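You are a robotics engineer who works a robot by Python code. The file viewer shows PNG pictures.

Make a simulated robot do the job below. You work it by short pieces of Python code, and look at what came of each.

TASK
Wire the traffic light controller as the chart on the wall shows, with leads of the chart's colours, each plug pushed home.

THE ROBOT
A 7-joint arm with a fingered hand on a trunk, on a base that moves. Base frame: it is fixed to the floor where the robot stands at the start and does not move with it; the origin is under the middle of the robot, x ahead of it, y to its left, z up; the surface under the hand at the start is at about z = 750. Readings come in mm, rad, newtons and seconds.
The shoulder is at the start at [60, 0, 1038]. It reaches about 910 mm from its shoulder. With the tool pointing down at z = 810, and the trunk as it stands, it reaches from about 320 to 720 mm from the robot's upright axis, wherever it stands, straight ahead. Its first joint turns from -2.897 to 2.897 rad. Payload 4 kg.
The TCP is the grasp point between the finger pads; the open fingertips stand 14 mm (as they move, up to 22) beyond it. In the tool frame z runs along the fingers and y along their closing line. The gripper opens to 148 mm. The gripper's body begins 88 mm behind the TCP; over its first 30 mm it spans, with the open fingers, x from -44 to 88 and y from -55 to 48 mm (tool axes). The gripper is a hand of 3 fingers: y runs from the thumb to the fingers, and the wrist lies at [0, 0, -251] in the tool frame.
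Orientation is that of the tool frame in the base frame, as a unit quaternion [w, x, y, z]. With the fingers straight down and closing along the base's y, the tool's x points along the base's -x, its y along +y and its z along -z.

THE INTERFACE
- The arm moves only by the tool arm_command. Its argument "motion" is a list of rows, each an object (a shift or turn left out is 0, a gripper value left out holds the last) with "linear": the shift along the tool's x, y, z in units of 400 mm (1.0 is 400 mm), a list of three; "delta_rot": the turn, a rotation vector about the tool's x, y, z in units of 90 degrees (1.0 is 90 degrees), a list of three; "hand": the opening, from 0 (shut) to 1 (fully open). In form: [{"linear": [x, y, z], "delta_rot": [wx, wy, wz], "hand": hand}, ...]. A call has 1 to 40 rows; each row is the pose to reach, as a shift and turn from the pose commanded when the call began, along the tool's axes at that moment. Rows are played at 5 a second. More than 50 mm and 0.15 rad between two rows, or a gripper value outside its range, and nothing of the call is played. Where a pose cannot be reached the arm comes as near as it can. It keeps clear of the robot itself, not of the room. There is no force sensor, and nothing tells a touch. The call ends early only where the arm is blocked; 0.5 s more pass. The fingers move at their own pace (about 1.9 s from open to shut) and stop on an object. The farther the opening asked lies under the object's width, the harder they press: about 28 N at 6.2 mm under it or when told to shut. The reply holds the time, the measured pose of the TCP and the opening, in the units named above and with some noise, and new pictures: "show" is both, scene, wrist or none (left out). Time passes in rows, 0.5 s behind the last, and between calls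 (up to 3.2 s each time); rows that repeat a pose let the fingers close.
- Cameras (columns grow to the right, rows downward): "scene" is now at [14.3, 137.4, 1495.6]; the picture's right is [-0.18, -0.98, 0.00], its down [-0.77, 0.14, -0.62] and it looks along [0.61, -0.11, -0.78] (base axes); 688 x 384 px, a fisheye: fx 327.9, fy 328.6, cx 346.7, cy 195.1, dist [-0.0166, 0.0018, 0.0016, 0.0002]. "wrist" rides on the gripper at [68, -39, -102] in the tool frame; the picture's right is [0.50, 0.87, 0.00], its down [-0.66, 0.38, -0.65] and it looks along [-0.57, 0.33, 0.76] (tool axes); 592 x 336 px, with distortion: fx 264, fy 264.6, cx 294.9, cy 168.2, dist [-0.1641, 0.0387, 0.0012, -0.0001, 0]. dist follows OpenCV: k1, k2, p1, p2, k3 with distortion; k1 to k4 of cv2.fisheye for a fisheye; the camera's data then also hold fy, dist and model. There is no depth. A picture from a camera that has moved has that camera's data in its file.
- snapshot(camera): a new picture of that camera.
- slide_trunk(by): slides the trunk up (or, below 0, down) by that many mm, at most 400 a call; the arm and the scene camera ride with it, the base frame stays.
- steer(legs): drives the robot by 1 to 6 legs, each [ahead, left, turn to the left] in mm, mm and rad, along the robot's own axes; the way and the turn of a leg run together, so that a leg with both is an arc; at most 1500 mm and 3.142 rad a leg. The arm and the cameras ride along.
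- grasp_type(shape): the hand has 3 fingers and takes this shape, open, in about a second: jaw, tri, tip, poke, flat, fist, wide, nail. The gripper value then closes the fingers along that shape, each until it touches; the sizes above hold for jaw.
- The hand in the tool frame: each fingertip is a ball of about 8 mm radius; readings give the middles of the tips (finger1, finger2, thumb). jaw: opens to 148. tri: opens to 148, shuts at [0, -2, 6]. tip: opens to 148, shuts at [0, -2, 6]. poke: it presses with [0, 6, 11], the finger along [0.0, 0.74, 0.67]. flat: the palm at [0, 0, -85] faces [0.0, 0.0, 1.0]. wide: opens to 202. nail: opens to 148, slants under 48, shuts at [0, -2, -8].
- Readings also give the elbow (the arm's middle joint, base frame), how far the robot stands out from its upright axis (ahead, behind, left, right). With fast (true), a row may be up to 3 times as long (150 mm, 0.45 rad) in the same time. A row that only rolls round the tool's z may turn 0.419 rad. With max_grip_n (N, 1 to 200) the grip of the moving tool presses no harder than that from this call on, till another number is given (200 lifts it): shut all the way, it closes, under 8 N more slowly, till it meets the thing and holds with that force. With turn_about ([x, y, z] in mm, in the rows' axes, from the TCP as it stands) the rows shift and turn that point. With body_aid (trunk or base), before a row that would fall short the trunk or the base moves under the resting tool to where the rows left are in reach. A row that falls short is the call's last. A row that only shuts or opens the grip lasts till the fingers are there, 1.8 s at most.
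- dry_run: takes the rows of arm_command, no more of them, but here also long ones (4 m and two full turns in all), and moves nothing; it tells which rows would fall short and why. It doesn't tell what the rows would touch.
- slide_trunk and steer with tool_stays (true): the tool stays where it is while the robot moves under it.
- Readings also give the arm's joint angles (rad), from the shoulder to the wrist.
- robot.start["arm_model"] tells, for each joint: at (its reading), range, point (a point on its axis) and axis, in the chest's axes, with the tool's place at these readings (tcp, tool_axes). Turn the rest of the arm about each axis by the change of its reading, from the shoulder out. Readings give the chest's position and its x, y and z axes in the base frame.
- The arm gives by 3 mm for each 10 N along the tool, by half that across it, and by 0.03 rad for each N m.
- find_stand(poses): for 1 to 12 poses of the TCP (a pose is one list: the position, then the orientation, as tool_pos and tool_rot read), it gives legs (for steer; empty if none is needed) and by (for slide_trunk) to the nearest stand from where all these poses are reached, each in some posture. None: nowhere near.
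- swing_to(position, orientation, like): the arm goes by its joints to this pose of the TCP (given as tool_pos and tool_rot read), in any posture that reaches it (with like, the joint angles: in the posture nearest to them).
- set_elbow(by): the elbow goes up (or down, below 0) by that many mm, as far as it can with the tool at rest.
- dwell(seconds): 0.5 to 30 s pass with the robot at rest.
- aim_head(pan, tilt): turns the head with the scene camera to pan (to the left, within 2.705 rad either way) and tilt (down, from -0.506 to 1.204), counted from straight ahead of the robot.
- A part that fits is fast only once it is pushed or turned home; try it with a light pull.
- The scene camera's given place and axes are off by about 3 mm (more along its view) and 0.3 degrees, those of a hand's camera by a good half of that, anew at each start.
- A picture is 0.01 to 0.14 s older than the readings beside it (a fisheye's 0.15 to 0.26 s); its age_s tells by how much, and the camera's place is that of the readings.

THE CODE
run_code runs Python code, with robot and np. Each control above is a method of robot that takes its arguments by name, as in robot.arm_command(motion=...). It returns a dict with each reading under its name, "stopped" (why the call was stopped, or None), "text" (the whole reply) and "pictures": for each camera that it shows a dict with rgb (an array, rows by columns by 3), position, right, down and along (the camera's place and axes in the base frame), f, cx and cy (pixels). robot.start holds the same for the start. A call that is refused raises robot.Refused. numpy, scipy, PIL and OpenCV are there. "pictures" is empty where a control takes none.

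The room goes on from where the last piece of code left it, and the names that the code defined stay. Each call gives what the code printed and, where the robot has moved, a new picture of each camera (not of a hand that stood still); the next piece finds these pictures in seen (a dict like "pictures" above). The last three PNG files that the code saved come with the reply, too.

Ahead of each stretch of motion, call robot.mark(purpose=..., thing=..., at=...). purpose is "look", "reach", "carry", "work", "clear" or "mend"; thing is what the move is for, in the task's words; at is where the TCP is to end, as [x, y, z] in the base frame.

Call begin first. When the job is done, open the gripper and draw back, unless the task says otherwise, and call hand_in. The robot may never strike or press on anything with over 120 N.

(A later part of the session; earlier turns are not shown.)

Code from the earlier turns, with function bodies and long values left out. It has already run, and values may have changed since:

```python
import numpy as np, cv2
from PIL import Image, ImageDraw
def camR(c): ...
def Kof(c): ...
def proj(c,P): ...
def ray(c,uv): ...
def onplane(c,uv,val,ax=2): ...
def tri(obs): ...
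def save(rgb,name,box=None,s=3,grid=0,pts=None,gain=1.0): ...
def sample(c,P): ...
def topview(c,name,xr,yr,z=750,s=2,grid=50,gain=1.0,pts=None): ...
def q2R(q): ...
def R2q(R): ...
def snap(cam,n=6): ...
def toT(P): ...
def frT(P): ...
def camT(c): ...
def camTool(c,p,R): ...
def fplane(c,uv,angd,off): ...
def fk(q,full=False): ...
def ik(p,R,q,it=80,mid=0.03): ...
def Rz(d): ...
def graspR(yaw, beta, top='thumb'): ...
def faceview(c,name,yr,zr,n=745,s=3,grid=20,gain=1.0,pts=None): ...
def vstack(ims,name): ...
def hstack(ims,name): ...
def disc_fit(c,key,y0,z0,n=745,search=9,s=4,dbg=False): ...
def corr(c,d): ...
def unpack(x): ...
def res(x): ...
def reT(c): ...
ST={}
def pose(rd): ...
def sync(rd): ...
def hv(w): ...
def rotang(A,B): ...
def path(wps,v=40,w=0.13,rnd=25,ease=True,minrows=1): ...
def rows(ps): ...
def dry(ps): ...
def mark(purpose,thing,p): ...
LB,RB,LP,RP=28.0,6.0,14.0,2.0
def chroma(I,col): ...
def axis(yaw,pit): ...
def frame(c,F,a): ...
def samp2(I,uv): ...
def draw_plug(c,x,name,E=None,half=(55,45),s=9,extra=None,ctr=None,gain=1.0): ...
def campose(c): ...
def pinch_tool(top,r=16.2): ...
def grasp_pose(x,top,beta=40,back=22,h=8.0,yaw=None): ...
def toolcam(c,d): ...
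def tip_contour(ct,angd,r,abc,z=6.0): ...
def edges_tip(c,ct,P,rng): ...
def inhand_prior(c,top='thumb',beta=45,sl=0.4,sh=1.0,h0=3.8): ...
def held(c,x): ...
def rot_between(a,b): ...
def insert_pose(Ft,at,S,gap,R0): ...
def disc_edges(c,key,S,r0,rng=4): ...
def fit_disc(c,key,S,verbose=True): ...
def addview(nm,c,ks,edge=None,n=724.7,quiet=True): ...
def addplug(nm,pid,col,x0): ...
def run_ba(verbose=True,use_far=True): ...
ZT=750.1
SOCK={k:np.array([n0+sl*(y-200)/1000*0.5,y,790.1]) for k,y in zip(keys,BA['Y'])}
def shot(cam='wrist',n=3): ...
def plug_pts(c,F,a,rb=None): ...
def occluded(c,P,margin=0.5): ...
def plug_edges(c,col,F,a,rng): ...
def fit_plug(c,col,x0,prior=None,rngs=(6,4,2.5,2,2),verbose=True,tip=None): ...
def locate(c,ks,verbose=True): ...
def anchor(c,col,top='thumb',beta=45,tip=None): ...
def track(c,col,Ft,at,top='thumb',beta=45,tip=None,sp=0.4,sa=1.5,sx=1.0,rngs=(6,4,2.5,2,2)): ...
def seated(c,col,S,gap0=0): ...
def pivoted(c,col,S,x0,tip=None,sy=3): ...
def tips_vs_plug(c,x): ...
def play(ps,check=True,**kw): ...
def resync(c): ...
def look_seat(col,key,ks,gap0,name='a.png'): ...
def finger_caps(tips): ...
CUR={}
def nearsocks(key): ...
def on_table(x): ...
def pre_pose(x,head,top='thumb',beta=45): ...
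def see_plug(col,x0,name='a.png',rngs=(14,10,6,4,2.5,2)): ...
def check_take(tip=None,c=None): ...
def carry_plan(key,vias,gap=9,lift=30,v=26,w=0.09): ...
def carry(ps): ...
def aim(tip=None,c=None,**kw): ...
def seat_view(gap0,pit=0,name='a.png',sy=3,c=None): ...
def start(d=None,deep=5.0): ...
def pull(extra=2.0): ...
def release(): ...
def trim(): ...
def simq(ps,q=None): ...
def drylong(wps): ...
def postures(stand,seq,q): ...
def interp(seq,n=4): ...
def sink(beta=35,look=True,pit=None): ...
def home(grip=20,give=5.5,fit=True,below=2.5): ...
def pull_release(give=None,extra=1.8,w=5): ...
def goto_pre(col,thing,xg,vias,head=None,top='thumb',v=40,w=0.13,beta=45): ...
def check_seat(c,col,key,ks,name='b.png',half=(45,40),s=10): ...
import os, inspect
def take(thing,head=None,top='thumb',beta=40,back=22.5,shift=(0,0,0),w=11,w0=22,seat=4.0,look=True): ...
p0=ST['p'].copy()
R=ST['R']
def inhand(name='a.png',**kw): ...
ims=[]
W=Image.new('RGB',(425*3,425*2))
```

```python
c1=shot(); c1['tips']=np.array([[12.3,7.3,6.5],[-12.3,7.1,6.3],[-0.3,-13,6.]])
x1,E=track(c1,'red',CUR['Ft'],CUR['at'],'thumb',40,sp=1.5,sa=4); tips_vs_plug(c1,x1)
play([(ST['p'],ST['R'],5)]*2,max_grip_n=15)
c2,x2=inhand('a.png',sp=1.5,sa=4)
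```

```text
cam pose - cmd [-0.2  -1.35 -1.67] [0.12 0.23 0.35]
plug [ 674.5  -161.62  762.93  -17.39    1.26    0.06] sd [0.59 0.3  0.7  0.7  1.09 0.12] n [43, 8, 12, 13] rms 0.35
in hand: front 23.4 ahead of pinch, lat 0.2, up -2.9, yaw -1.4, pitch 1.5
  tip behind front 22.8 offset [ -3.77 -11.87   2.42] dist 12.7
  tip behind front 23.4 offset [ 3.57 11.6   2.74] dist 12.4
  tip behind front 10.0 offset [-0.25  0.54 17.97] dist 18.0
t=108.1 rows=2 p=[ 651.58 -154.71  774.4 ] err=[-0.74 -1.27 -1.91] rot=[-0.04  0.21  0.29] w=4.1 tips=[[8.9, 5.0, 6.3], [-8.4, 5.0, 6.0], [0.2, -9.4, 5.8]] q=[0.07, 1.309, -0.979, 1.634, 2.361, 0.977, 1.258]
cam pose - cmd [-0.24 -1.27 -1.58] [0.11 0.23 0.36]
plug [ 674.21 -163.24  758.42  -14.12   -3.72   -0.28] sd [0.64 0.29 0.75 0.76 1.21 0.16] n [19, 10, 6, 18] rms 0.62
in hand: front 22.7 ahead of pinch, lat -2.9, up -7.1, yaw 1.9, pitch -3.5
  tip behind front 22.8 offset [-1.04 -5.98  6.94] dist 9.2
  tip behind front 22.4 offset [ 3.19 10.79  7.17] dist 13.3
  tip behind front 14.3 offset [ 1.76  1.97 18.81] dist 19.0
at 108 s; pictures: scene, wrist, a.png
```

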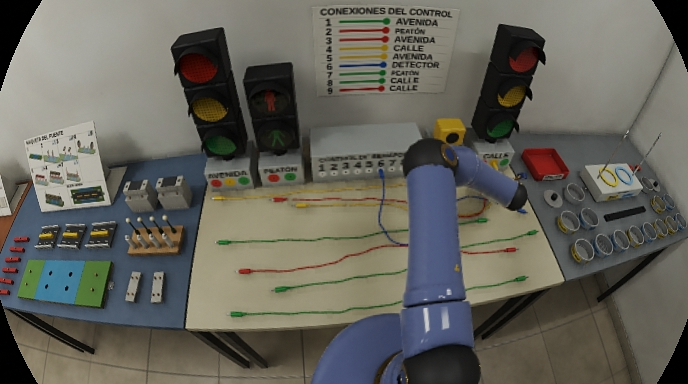

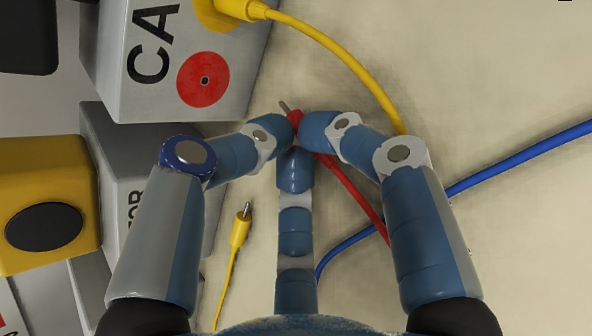

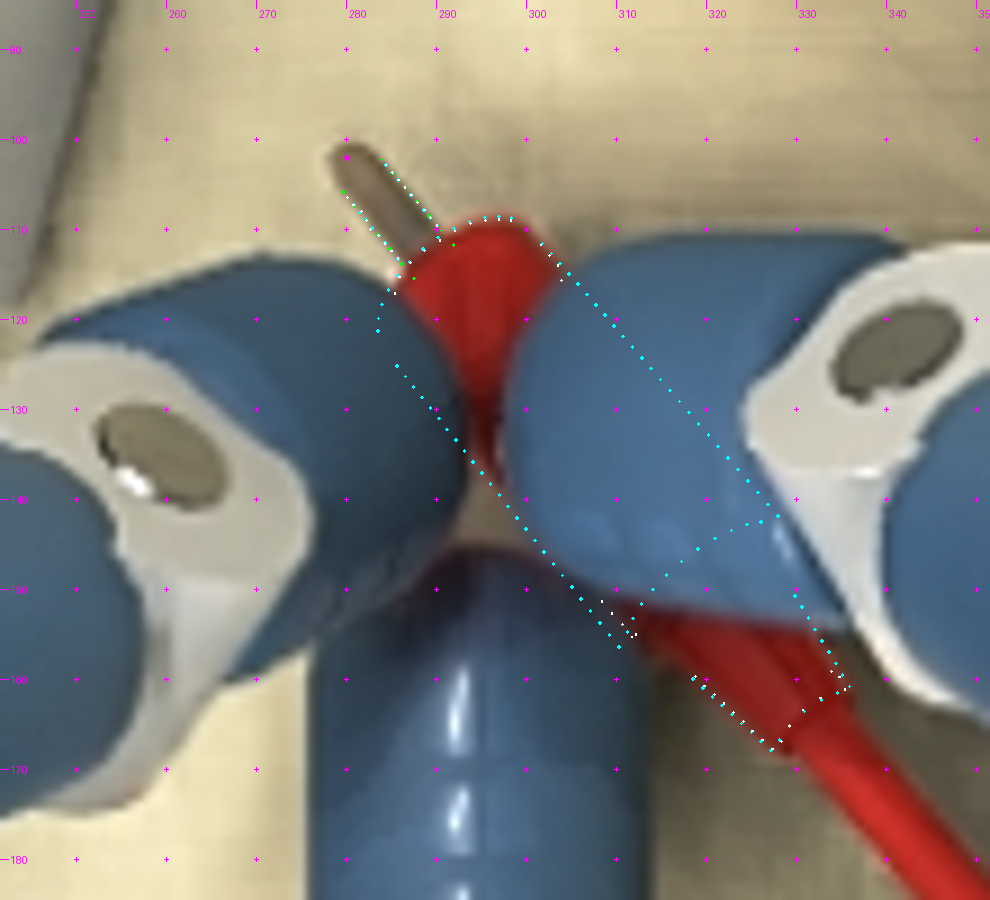

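```python
mark('mend','red lead, right plug',ST['p'])
play([(ST['p']+[0,0,1],ST['R'],22)],max_grip_n=7)
c,x=see_plug('red',[674,-162,756,-15,0])
```

```text
t=108.8 rows=1 p=[ 652.69 -153.66  775.8 ] err=[ 0.37 -0.23 -1.51] rot=[-0.04  0.21  0.29] w=22.3 tips=[[16.4, 10.2, 5.2], [-16.8, 9.3, 5.9], [0.4, -18.6, 6.7]] q=[0.066, 1.307, -0.979, 1.637, 2.361, 0.977, 1.258]
cam pose - cmd [ 1.6  -1.02 -2.35] [0.06 0.18 0.23]
plug [ 678.86 -164.6   755.69  -16.07    0.2    -0.11] sd [0.32 0.15 0.37 0.4  0.62 0.09] n [52, 13, 10, 18] rms 0.31
at 109 s; pictures: scene, wrist, a.png
```

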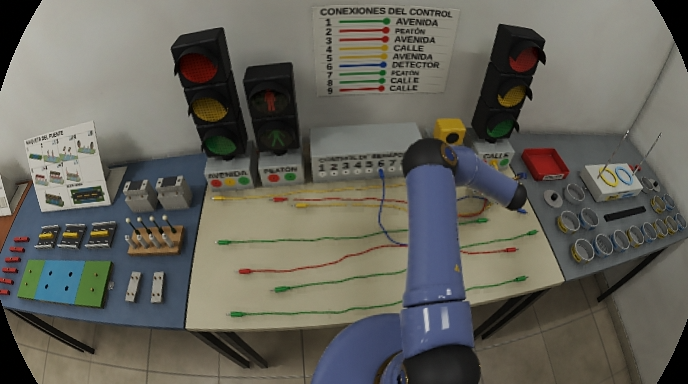

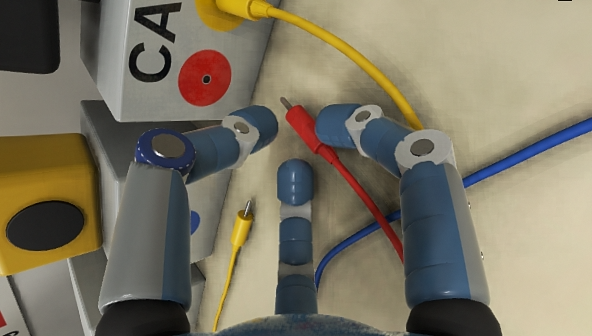

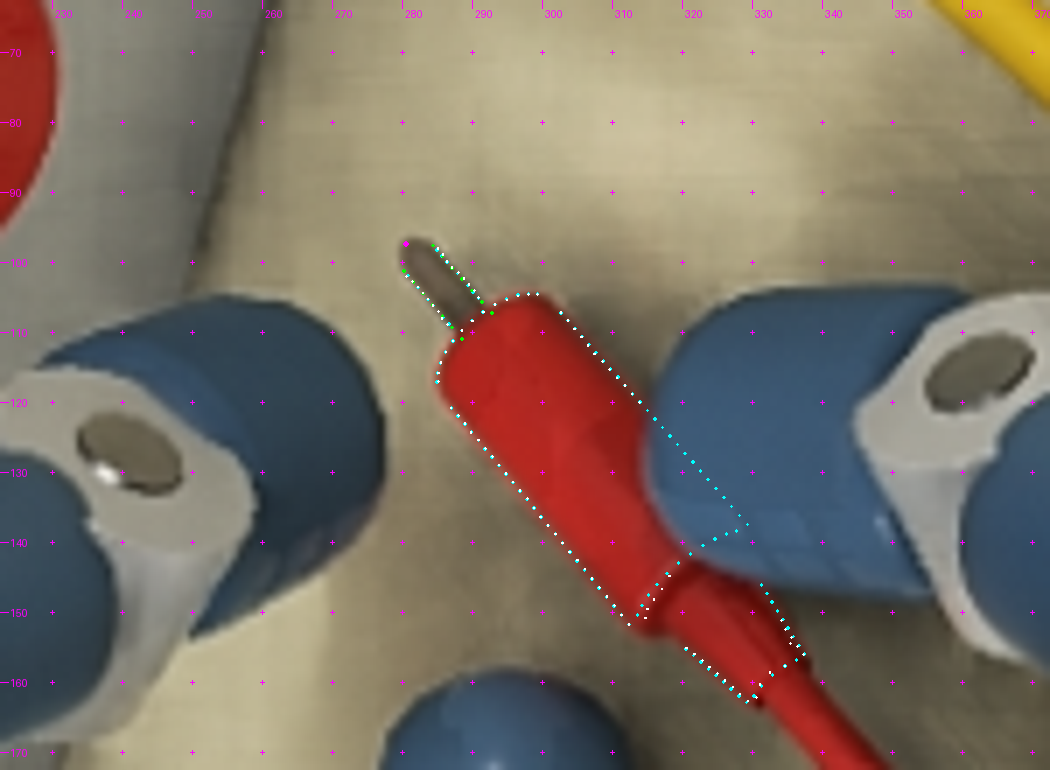

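```python
x=take('red lead, right plug',seat=3.3)
```

```text
t=111.2 rows=6 p=[ 653.23 -159.21  767.1 ] err=[-2.93 -1.71 -0.41] rot=[-0.14  0.1   0.04] w=11.8 tips=[[12.6, 6.0, 6.2], [-13.2, 6.0, 6.0], [-0.7, -14.1, 5.2]] q=[0.087, 1.326, -0.967, 1.606, 2.372, 0.969, 1.253]
cam pose - cmd [-0.62 -0.6  -0.7 ] [-0.    0.08  0.07]
plug [ 680.26 -165.96  755.7   -17.3     0.53    0.02] sd [0.37 0.2  0.44 0.4  0.57 0.1 ] n [43, 8, 12, 17] rms 0.38
in hand: front 25.9 ahead of pinch, lat -0.1, up -2.1, yaw -1.3, pitch 0.6
  tip behind front 24.8 offset [ -3.72 -11.86   2.77] dist 12.7
  tip behind front 25.5 offset [ 3.95 12.76  2.9 ] dist 13.7
  tip behind front 12.7 offset [ 0.18  1.15 18.68] dist 18.7
at 111 s; pictures: scene, wrist, a.png
```

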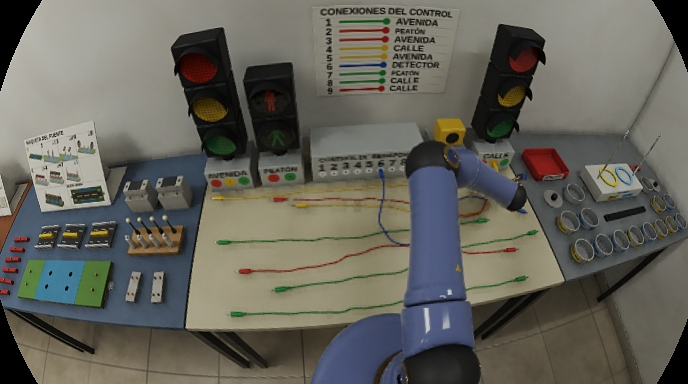

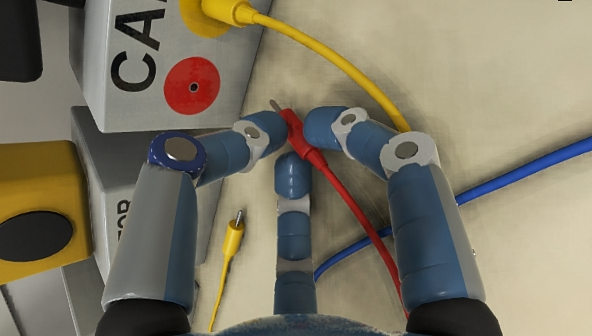

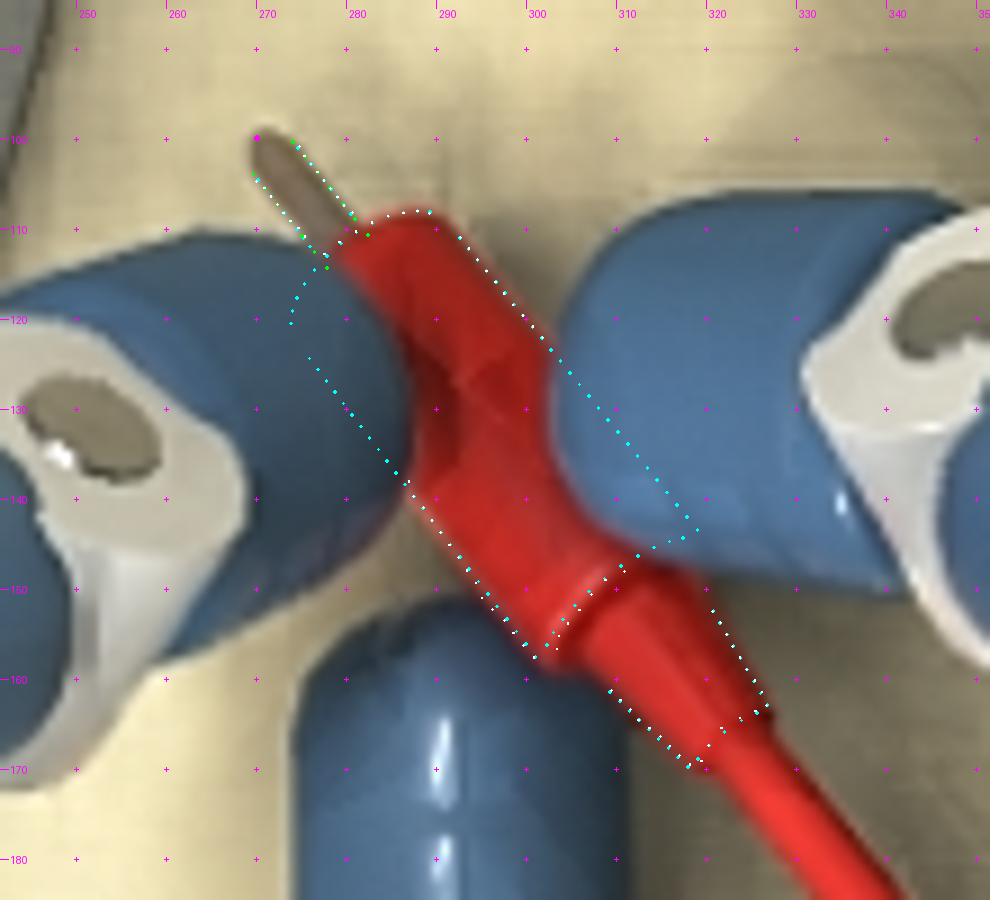

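```python
def carry_plan(key,vias,gap=9,lift=30,v=26,w=0.09,pre=(-22,0,10),first=(3,9),rnd=30):
    top,beta=CUR['top'],CUR['beta']; a=graspR(0,beta,top)@CUR['at']
    R0=graspR(-np.degrees(np.arctan2(a[1],a[0])),beta,top)
    pI,RI=insert_pose(CUR['Ft'],CUR['at'],SOCK[key]+[-0.7,0,0],gap,R0); CUR['key']=key
    p0,R0=ST['p'].copy(),ST['R']; ps=[(p0+[0,0,z],R0,CUR['w']) for z in first]
    keep=ST['p']; ST['p']=ps[-1][0]
    wps=[(p0+[0,0,lift],R0,CUR['w'])]+[(np.array(p,float),graspR(h,b,t[0] if t else top),None) for p,h,b,*t in vias]+[(pI+pre,RI,None),(pI,RI,None)]
    ps+=path(wps,v=v,w=w,rnd=rnd); ST['p']=keep; CUR['pI']=pI
    return ps
CUR['ks']=['Cr','Cg']
ps=carry_plan('Cr',[],lift=18,pre=(-9,0,0),v=16,rnd=10)
for p,R,w in ps: print(p)
d=carry(ps)
```

```text
[ 656.16 -157.5   770.51]
[ 656.16 -157.5   776.51]
[ 656.16 -157.5   779.96]
[ 656.81 -158.3   786.28]
[ 658.37 -160.23  791.25]
[ 660.05 -162.3   795.62]
[ 662.53 -164.24  799.69]
[ 667.82 -165.03  801.36]
[ 671.26 -165.03  801.36]
t=113.5 rows=9 p=[ 670.19 -165.67  799.1 ] err=[-1.08 -0.64 -2.26] rot=[-0.05  0.08  0.17] w=12.0 tips=[[11.6, 6.7, 5.9], [-11.9, 6.5, 6.1], [0.0, -14.2, 6.6]] q=[0.236, 1.328, -1.019, 1.381, 2.135, 1.197, 1.257]
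cam pose - cmd [-1.35 -0.71 -2.29] [-0.08  0.13  0.01]
sockets shift [ 0.17  0.08 -1.22 -0.05] sd [0.34 0.24 0.36 0.05] [('Cr', 48)] expected [-0.14 -0.03 -0.02]
plug [ 694.62 -166.63  787.46   -0.77    0.35   -0.01] sd [0.22 0.24 0.38 0.5  0.76 0.09] n [44, 9, 11, 18] rms 0.43
in hand: front 24.6 ahead of pinch, lat -0.6, up -2.7, yaw -2.1, pitch 1.1
hole - pin tip [12.36  1.72  1.24] plug yaw,pitch [-0.77  0.35]
at 114 s; pictures: scene, wrist, a.png
```

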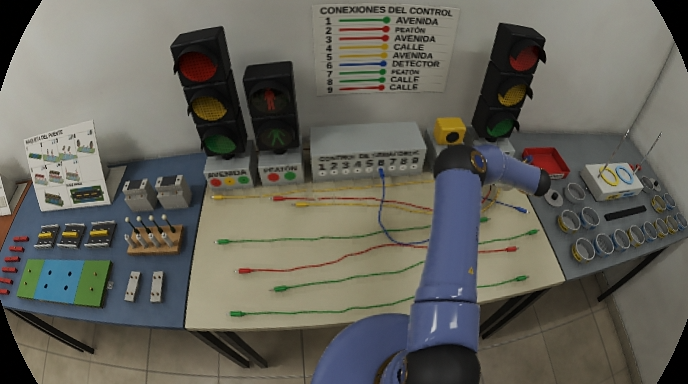

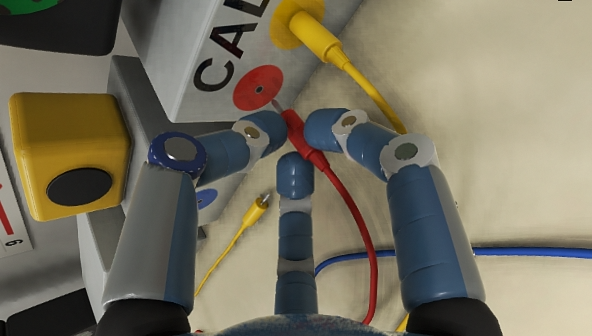

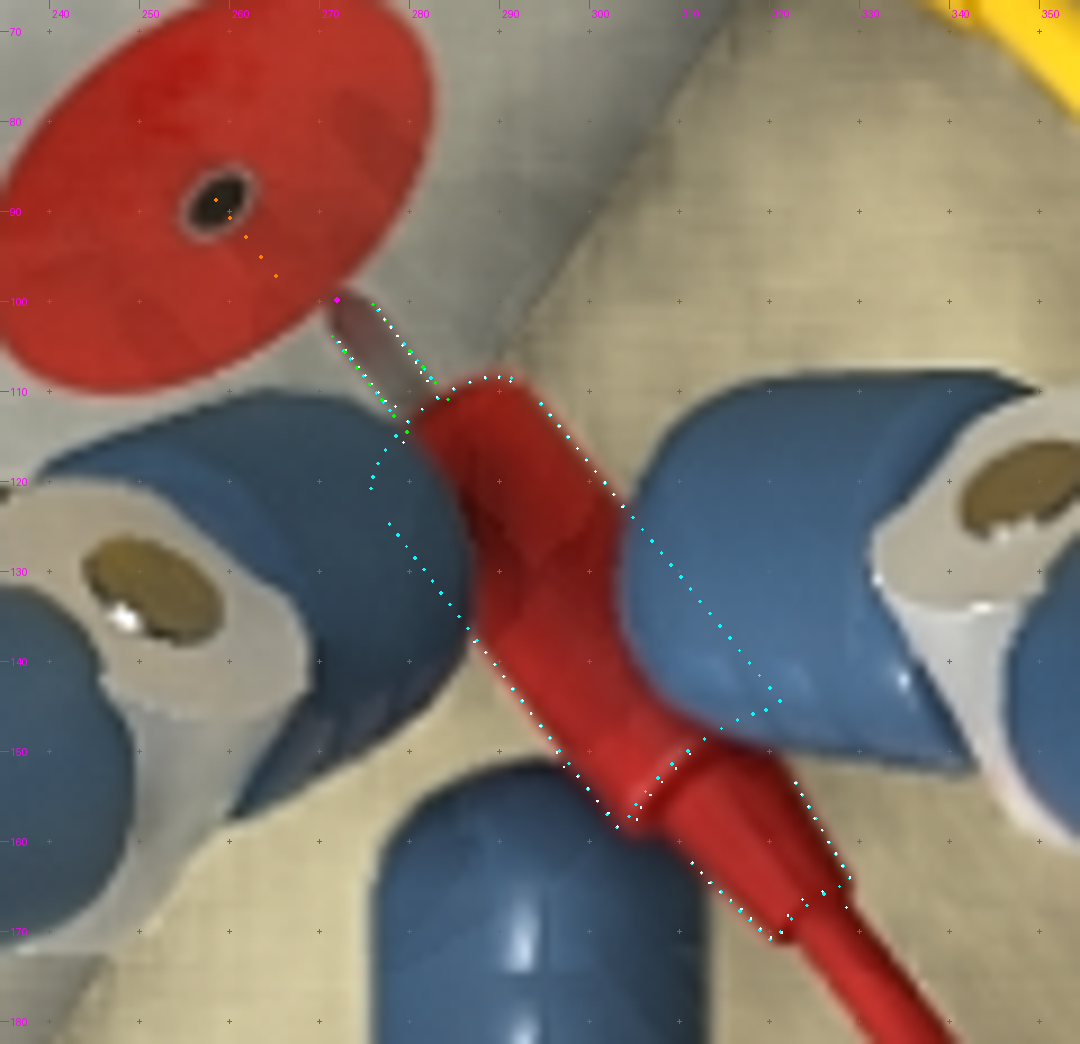

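```python
def start(d=None,deep=3.0):
    d=CUR['d']+[-0.5,-0.5,0.6] if d is None else np.array(d,float); p0=ST['p'].copy(); R=ST['R']; w=CUR['w']
    mark('work',CUR['thing']+' into socket '+CUR['key'],p0+d+[deep,0,0])
    q=p0+d
    ns=[n for n in (-0.65*d[0],-3.0,-0.5,1.5) if n>-d[0] and n<deep]+[deep]
    play([(q+[n,0,0],R,w) for n in sorted(ns)]); return seat_view(LP-deep)
x=start()
```

```text
t=115.3 rows=5 p=[ 685.99 -165.21  801.6 ] err=[-0.13 -1.39 -1.6 ] rot=[-0.03  0.12  0.11] w=12.0 tips=[[12.0, 6.6, 6.1], [-12.3, 7.7, 5.8], [0.0, -14.2, 6.6]] q=[0.239, 1.333, -1.011, 1.328, 2.121, 1.166, 1.297]
cam pose - cmd [-0.42 -0.16 -0.99] [-0.01  0.18  0.17]
sockets shift [ 0.49  0.5   0.13 -0.02] sd [0.35 0.25 0.44 0.05] [('Cr', 29)] expected [-0.15  0.62  0.3 ]
plug [ 710.27 -164.54  789.48   -0.71    2.84    0.03] sd [0.57 0.39 0.6  1.01 1.62 0.11] n [45, 9, 10, 18] rms 0.41
pin depth 2.96 yaw -0.7 pitch 2.8
  tip behind front 23.6 offset [ -0.39 -11.72   4.9 ] dist 12.7
  tip behind front 25.5 offset [-0.06 12.53  4.36] dist 13.3
  tip behind front 9.3 offset [-0.96  0.81 19.62] dist 19.7
at 115 s; pictures: scene, wrist, a.png
```

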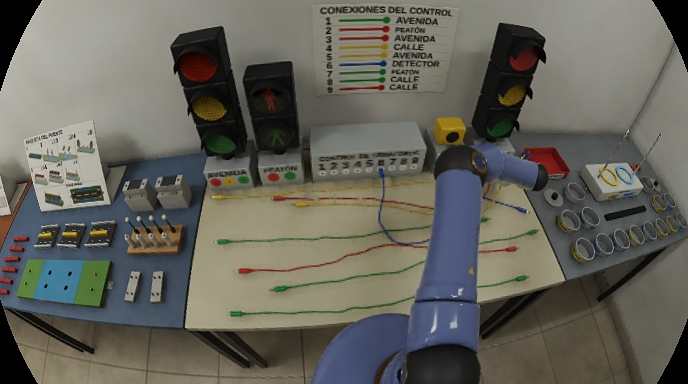

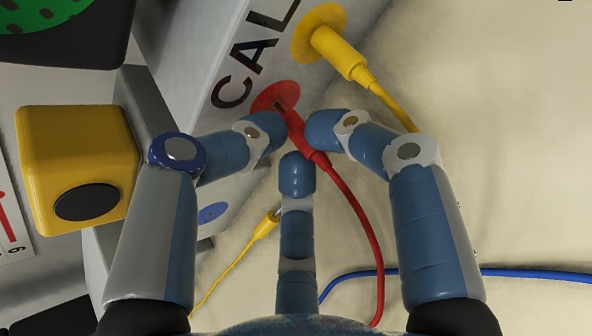

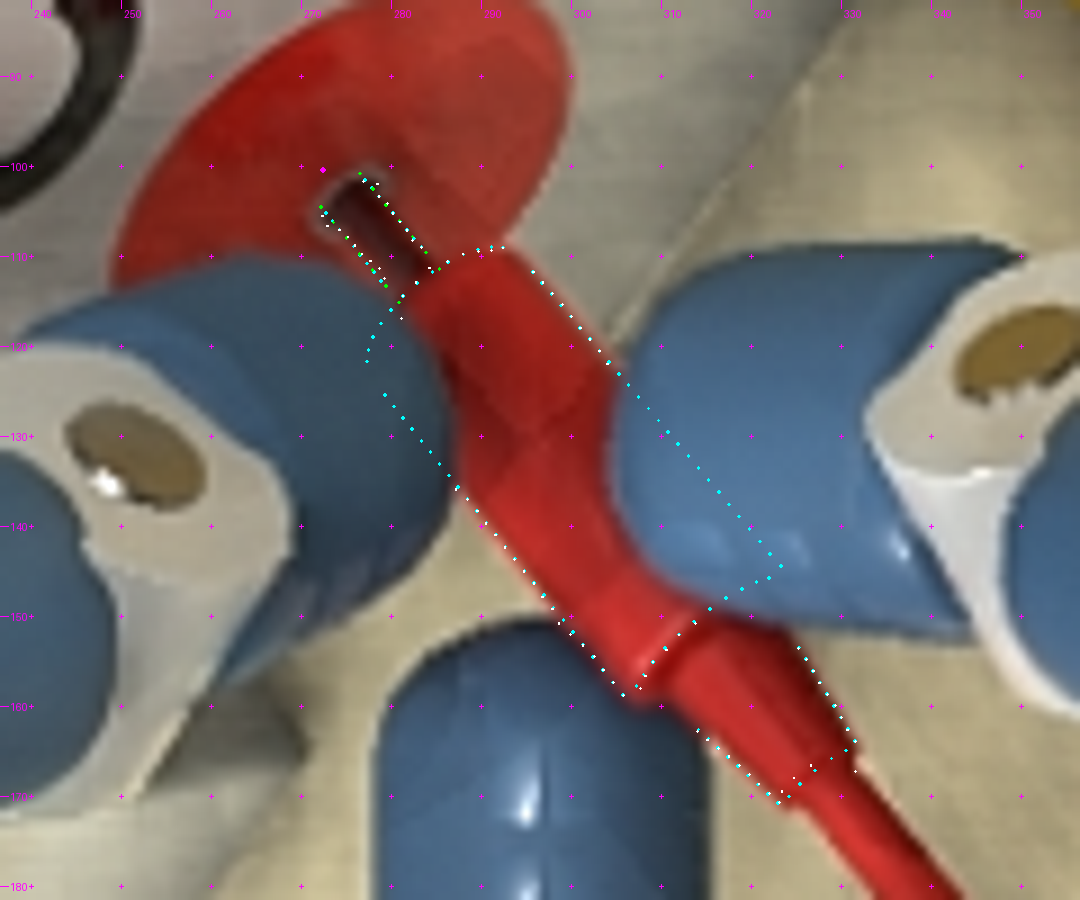

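```python
def sink(beta=35,look=True,pit=None,w=22,below=2.0):
    pit=max(11,CUR['xs'][4]) if pit is None else pit
    c=CUR['cs']; R=graspR(0,beta,CUR['top']); a=axis(0,pit); up=np.array([-a[2],0,a[0]])
    P=CUR['Sc']-a*(11.0+23.0)-up*below; p=P-R@pinch_tool(CUR['top'],14); CUR['R2']=R
    play([(ST['p']+[0.3,0,0],ST['R'],w)]+path([(p,R,w)],v=8,w=0.09))
    if look: return seat_view(11.0,pit,sy=6)
x=sink()
```

```text
t=117.0 rows=5 p=[ 686.49 -167.16  790.4 ] err=[-1.94 -2.76 -1.4 ] rot=[ 0.02  0.11 -0.06] w=22.7 tips=[[16.2, 9.4, 5.6], [-17.4, 8.4, 6.8], [-0.2, -19.1, 5.9]] q=[0.258, 1.351, -0.948, 1.361, 2.253, 1.166, 1.183]
cam pose - cmd [-0.95 -1.86 -1.59] [ 0.1   0.2  -0.08]
sockets shift [-0.48  0.2  -1.29 -0.01] sd [0.44 0.26 0.44 0.06] [('Cr', 26)] expected [ 0.5   0.45 -0.09]
plug [ 709.14 -164.48  785.77   -2.83   13.62    0.06] sd [0.59 0.38 0.5  1.25 1.86 0.12] n [67, 6, 15, 1] rms 0.35
pin depth 2.48 yaw -2.8 pitch 13.6
  tip behind front 22.5 offset [ -0.65 -19.04  -1.19] dist 19.1
  tip behind front 22.5 offset [ 0.96 14.56 -1.  ] dist 14.6
  tip behind front 1.7 offset [-4.22 -1.7  17.04] dist 17.6
at 117 s; pictures: scene, wrist, a.png
```

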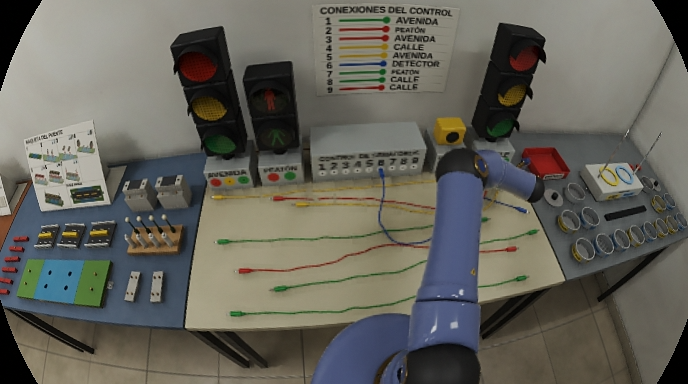

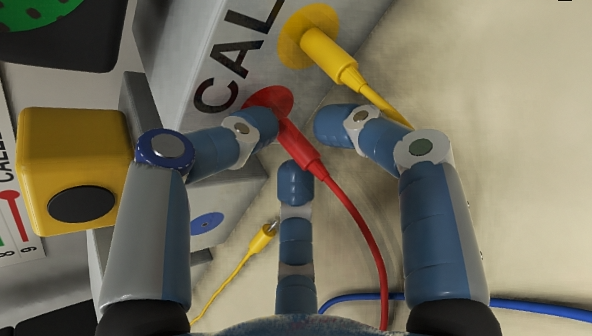

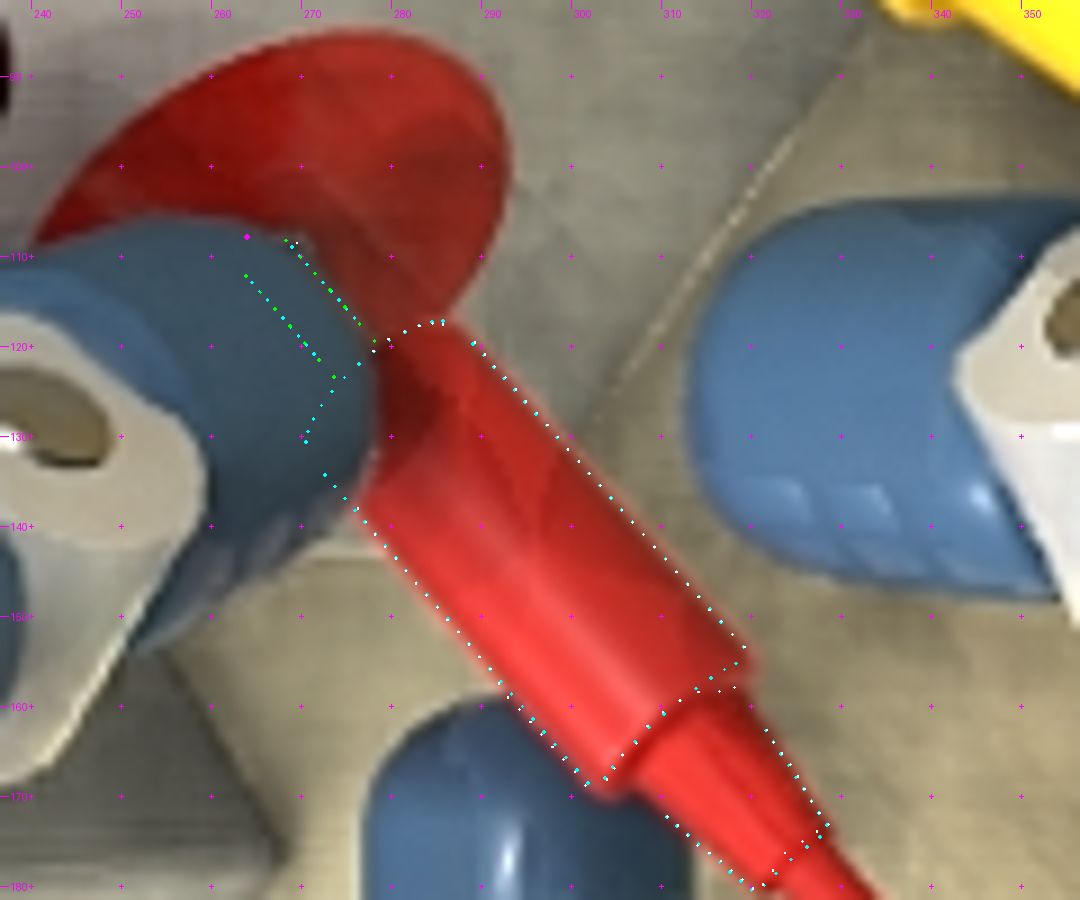

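```python
def home(grip=22,give=5.0,fit=True,below=2.0,wp=6,back=23.0):
    R=CUR['R2']; top=CUR['top']; Sc=CUR['Sc']; gap=11.3; p3=ST['p'].copy()
    if fit:
        c,x=CUR['cs'],CUR['xs']; off=c['tp']-c['cp']; Sc=CUR['S']-off; CUR['Sc']=Sc; a=axis(x[3],x[4]); gap=(CUR['S'][0]-x[0])/a[0]
        up=np.cross(a,[-a[1],a[0],0]); p3=x[:3]-a*back-up*below-off-R@pinch_tool(top,14)
    p4=Sc+[-gap-back+0.8,0,-1.6]-R@pinch_tool(top,14); CUR['p4']=p4; CUR['gap0']=gap
    mark('work',CUR['thing']+' pushed home in socket '+CUR['key'],p4+[gap,0,0])
    play([(p3,R,11),(0.5*(p3+p4),R,11),(p4,R,11)],max_grip_n=7)
    T=gap+give; CUR['wp']=wp
    play([(p4+[t,0,-z],R,wp) for t,z in ((0.6,0.1),(2.5,0.4),(0.35*T,0.7),(0.6*T,0.8),(0.82*T,1.0),(T,1.4))],max_grip_n=grip)
    return seat_view(0.5,0,sy=1.5)
x=home()
```

```text
t=118.1 rows=3 p=[ 685.71 -165.31  795.7 ] err=[-0.94 -2.19 -2.17] rot=[ 0.15  0.02 -0.1 ] w=13.7 tips=[[11.3, 4.5, 4.8], [-11.8, 5.4, 4.2], [0.4, -10.4, 3.6]] q=[0.244, 1.349, -0.967, 1.377, 2.26, 1.18, 1.19]
t=119.8 rows=6 p=[ 699.3  -164.91  796.4 ] err=[-3.87 -1.79 -0.07] rot=[ 0.06  0.08 -0.14] w=13.6 tips=[[10.0, 4.7, 3.9], [-11.5, 5.8, 5.0], [-0.2, -6.8, 2.1]] q=[0.255, 1.36, -0.958, 1.323, 2.248, 1.147, 1.222]
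cam pose - cmd [-3.91 -3.15  0.63] [ 0.12  0.05 -0.1 ]
sockets shift [ 0.69 -0.43  0.37 -0.02] sd [0.51 0.32 0.56 0.06] [('Cr', 21)] expected [-0.02 -0.68  0.35]
plug [ 719.9  -165.24  790.53   -1.61    2.11   -0.04] sd [0.54 0.35 0.46 0.88 1.36 0.12] n [31, 3, 14, 1] rms 0.53
pin depth 12.4 yaw -1.6 pitch 2.1
  tip behind front 19.8 offset [ -0.37 -11.57   1.2 ] dist 11.6
  tip behind front 20.2 offset [ 0.29  9.92 -0.28] dist 9.9
  tip behind front 14.6 offset [-0.46 -1.25 11.47] dist 11.6
at 120 s; pictures: scene, wrist, a.png
```

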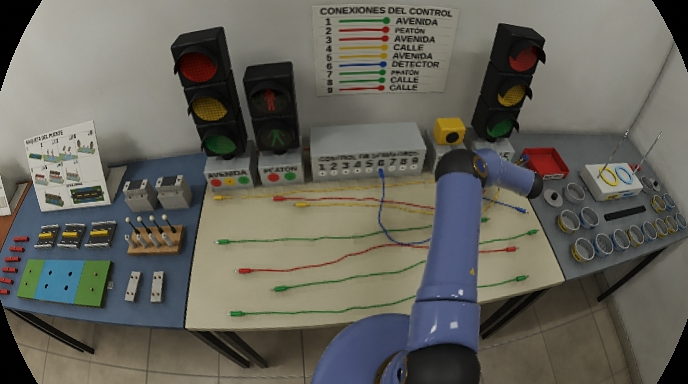

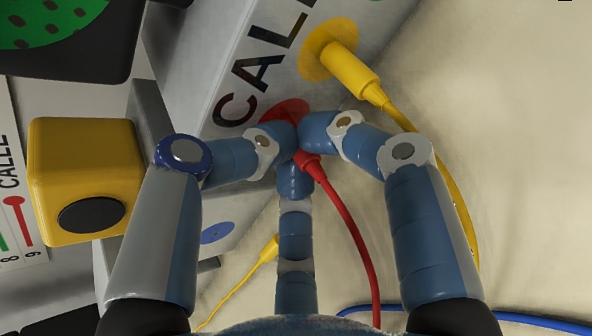

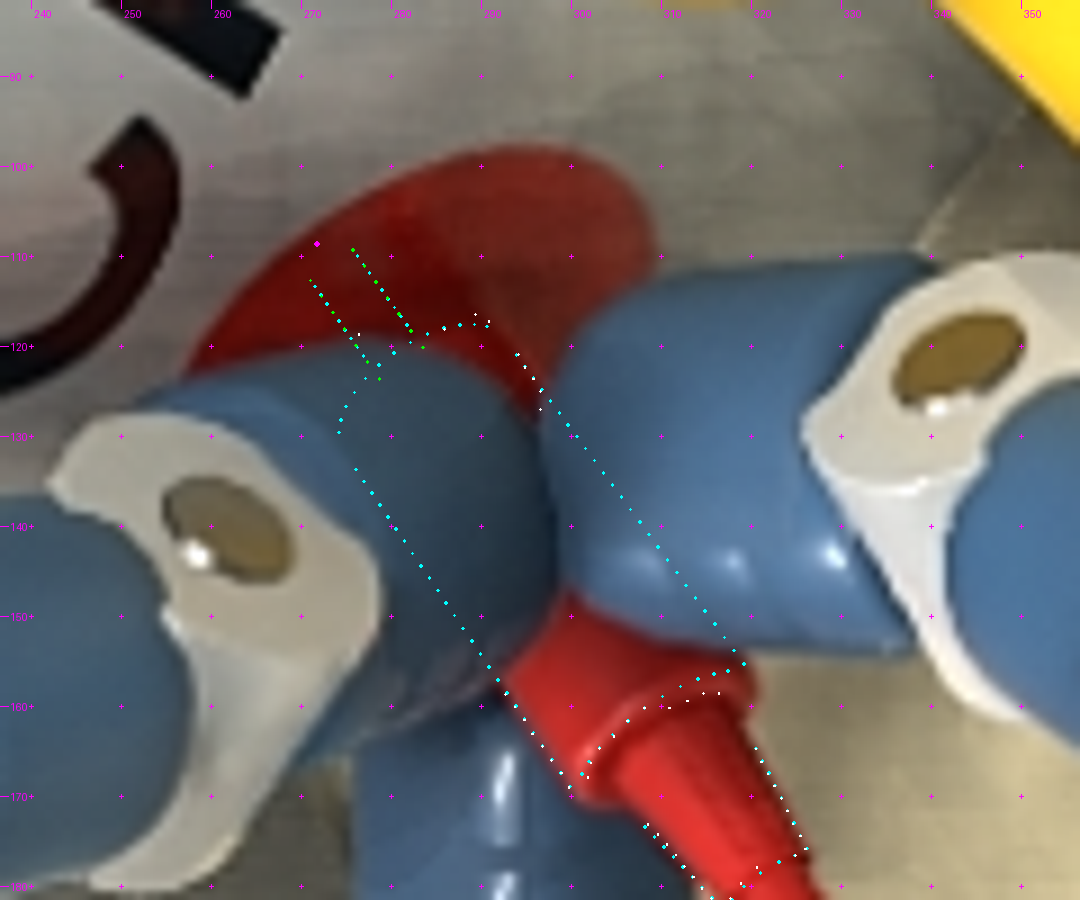

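```python
cA,xA=CUR['cs'],CUR['xs']
p=ST['p'].copy(); R=ST['R']
play([(p+[1,1.2,-0.3],R,6),(p+[2,0.2,-1.3],R,6),(p+[3,1.0,-0.9],R,6)])
CUR['ks']=['Cr','Cy']
x=seat_view(0.5,0,sy=1.5); cB=CUR['cs']
print(locate(cA,['Cr','Cy']), xA)
hstack([save(c_['rgb'],None,(240,10,400,190),s=4,gain=1.4,grid=20) for c_ in (cA,cB)],'b.png')
```

```text
t=120.8 rows=3 p=[ 700.05 -166.66  796.  ] err=[-6.12 -4.54  0.43] rot=[ 0.   -0.01 -0.17] w=13.6 tips=[[9.0, 4.2, 4.6], [-11.5, 5.8, 5.0], [-0.2, -6.8, 2.1]] q=[0.253, 1.36, -0.955, 1.319, 2.251, 1.14, 1.22]
cam pose - cmd [-6.83 -3.27  0.81] [ 0.02  0.04 -0.13]
sockets shift [-0.91  0.14 -0.27 -0.09] sd [0.17 0.08 0.21 0.04] [('Cr', 19), ('Cy', 42)] expected [-0.36  0.63  0.19]
plug [ 719.89 -164.71  790.     -2.26    2.44   -0.03] sd [0.47 0.33 0.45 0.8  1.21 0.12] n [30, 5, 14, 2] rms 0.54
pin depth 13.99 yaw -2.3 pitch 2.4
  tip behind front 18.8 offset [ -0.46 -10.43   1.1 ] dist 10.5
  tip behind front 20.2 offset [ 0.41 10.02 -0.37] dist 10.0
  tip behind front 14.4 offset [-0.53 -1.07 11.36] dist 11.4
sockets shift [ 0.88 -0.47  0.15 -0.09] sd [0.18 0.08 0.21 0.04] [('Cr', 21), ('Cy', 42)] expected [-0.02 -0.68  0.35]
[ 0.88 -0.47  0.15] [ 719.9  -165.24  790.53   -1.61    2.11   -0.04]
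at 121 s; pictures: scene, wrist, a.png, b.png
```

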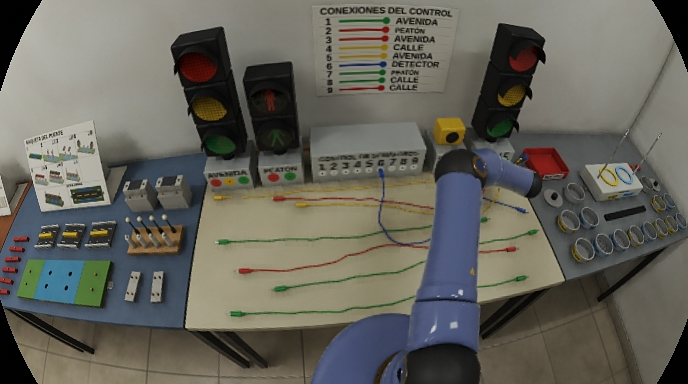

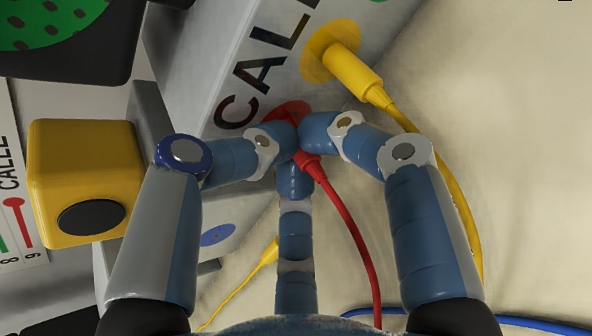

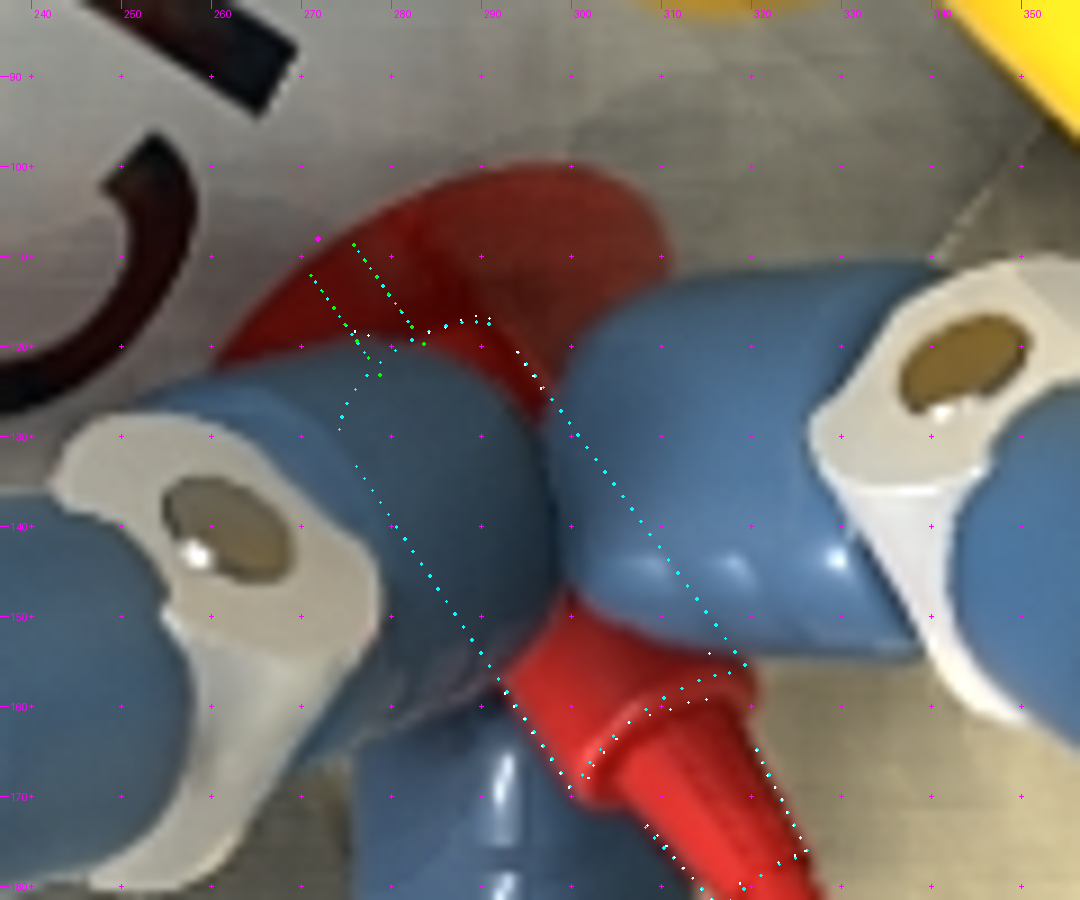

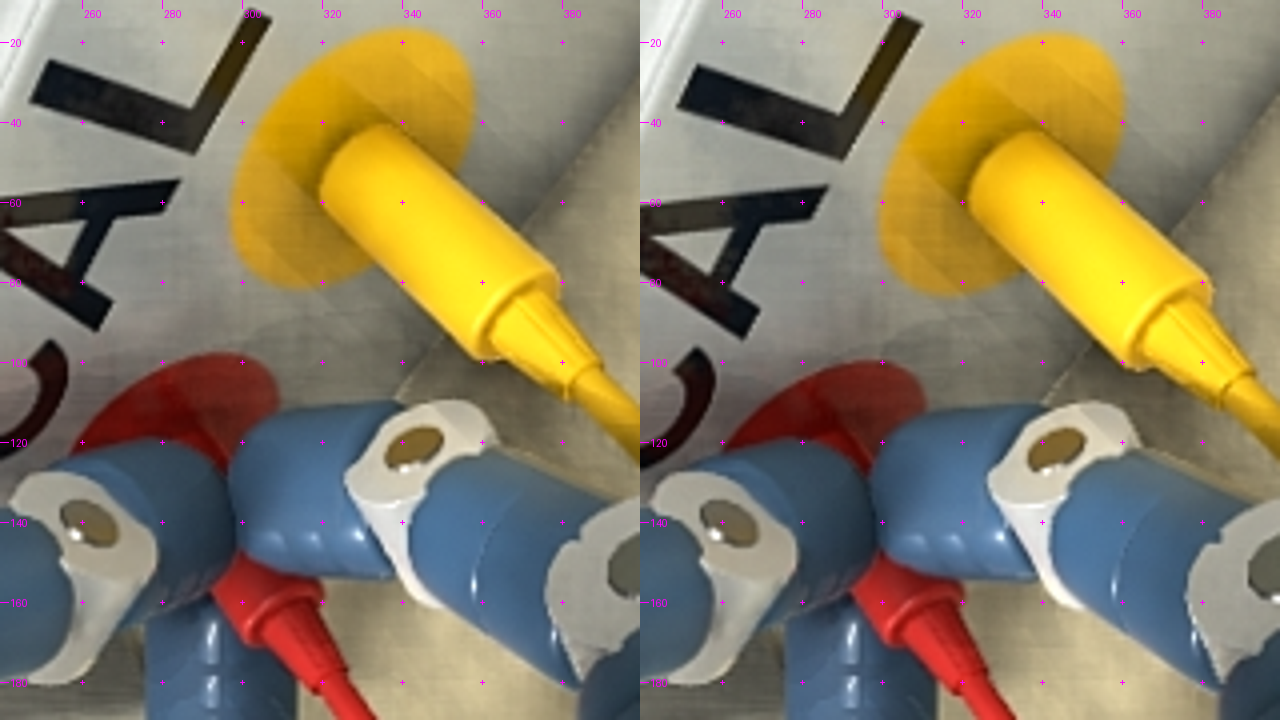

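```python
check_seat(cB,'yellow','Cy',['Cr','Cy'],name='c.png')
p0=ST['p'].copy(); R=ST['R']
mark('work','light pull on red lead, right plug',p0+[-6.5,-0.8,2])
play([(p0+[-3.5,-0.5,1.2],R,6),(p0+[-6.8,-0.8,2.2],R,6)])
x=seat_view(0.3,0,sy=1.5)
```

```text
sockets shift [-0.91  0.14 -0.27 -0.09] sd [0.17 0.08 0.21 0.04] [('Cr', 19), ('Cy', 42)] expected [-0.36  0.63  0.19]
plug [ 718.43 -210.23  789.74    0.14    1.59    0.26] sd [0.32 0.11 0.32 0.27 0.7  0.1 ] n [70, 9, 16, 0] rms 0.55
Cy gap to the face 1.51
t=121.6 rows=2 p=[ 699.04 -165.65  797.4 ] err=[-0.33 -2.73 -0.37] rot=[ 0.   -0.01 -0.17] w=12.8 tips=[[9.0, 4.2, 4.6], [-11.7, 4.9, 4.5], [0.8, -8.0, 3.0]] q=[0.253, 1.354, -0.951, 1.332, 2.251, 1.145, 1.21]
cam pose - cmd [ 0.35 -2.39 -1.04] [ 0.05 -0.06 -0.15]
sockets shift [ 0.59 -0.39 -0.15 -0.08] sd [0.17 0.08 0.21 0.04] [('Cr', 21), ('Cy', 42)] expected [ 0.34  0.17 -0.34]
plug [ 721.13 -165.05  790.28   -2.63    0.62   -0.05] sd [0.5  0.34 0.46 0.84 1.22 0.12] n [31, 5, 13, 3] rms 0.59
pin depth 13.74 yaw -2.6 pitch 0.6
  tip behind front 19.6 offset [ -0.47 -10.16   0.57] dist 10.2
  tip behind front 21.0 offset [ 0.48 10.48  0.09] dist 10.5
  tip behind front 14.2 offset [-0.2  -1.73 11.44] dist 11.6
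at 122 s; pictures: scene, wrist, c.png, a.png
```

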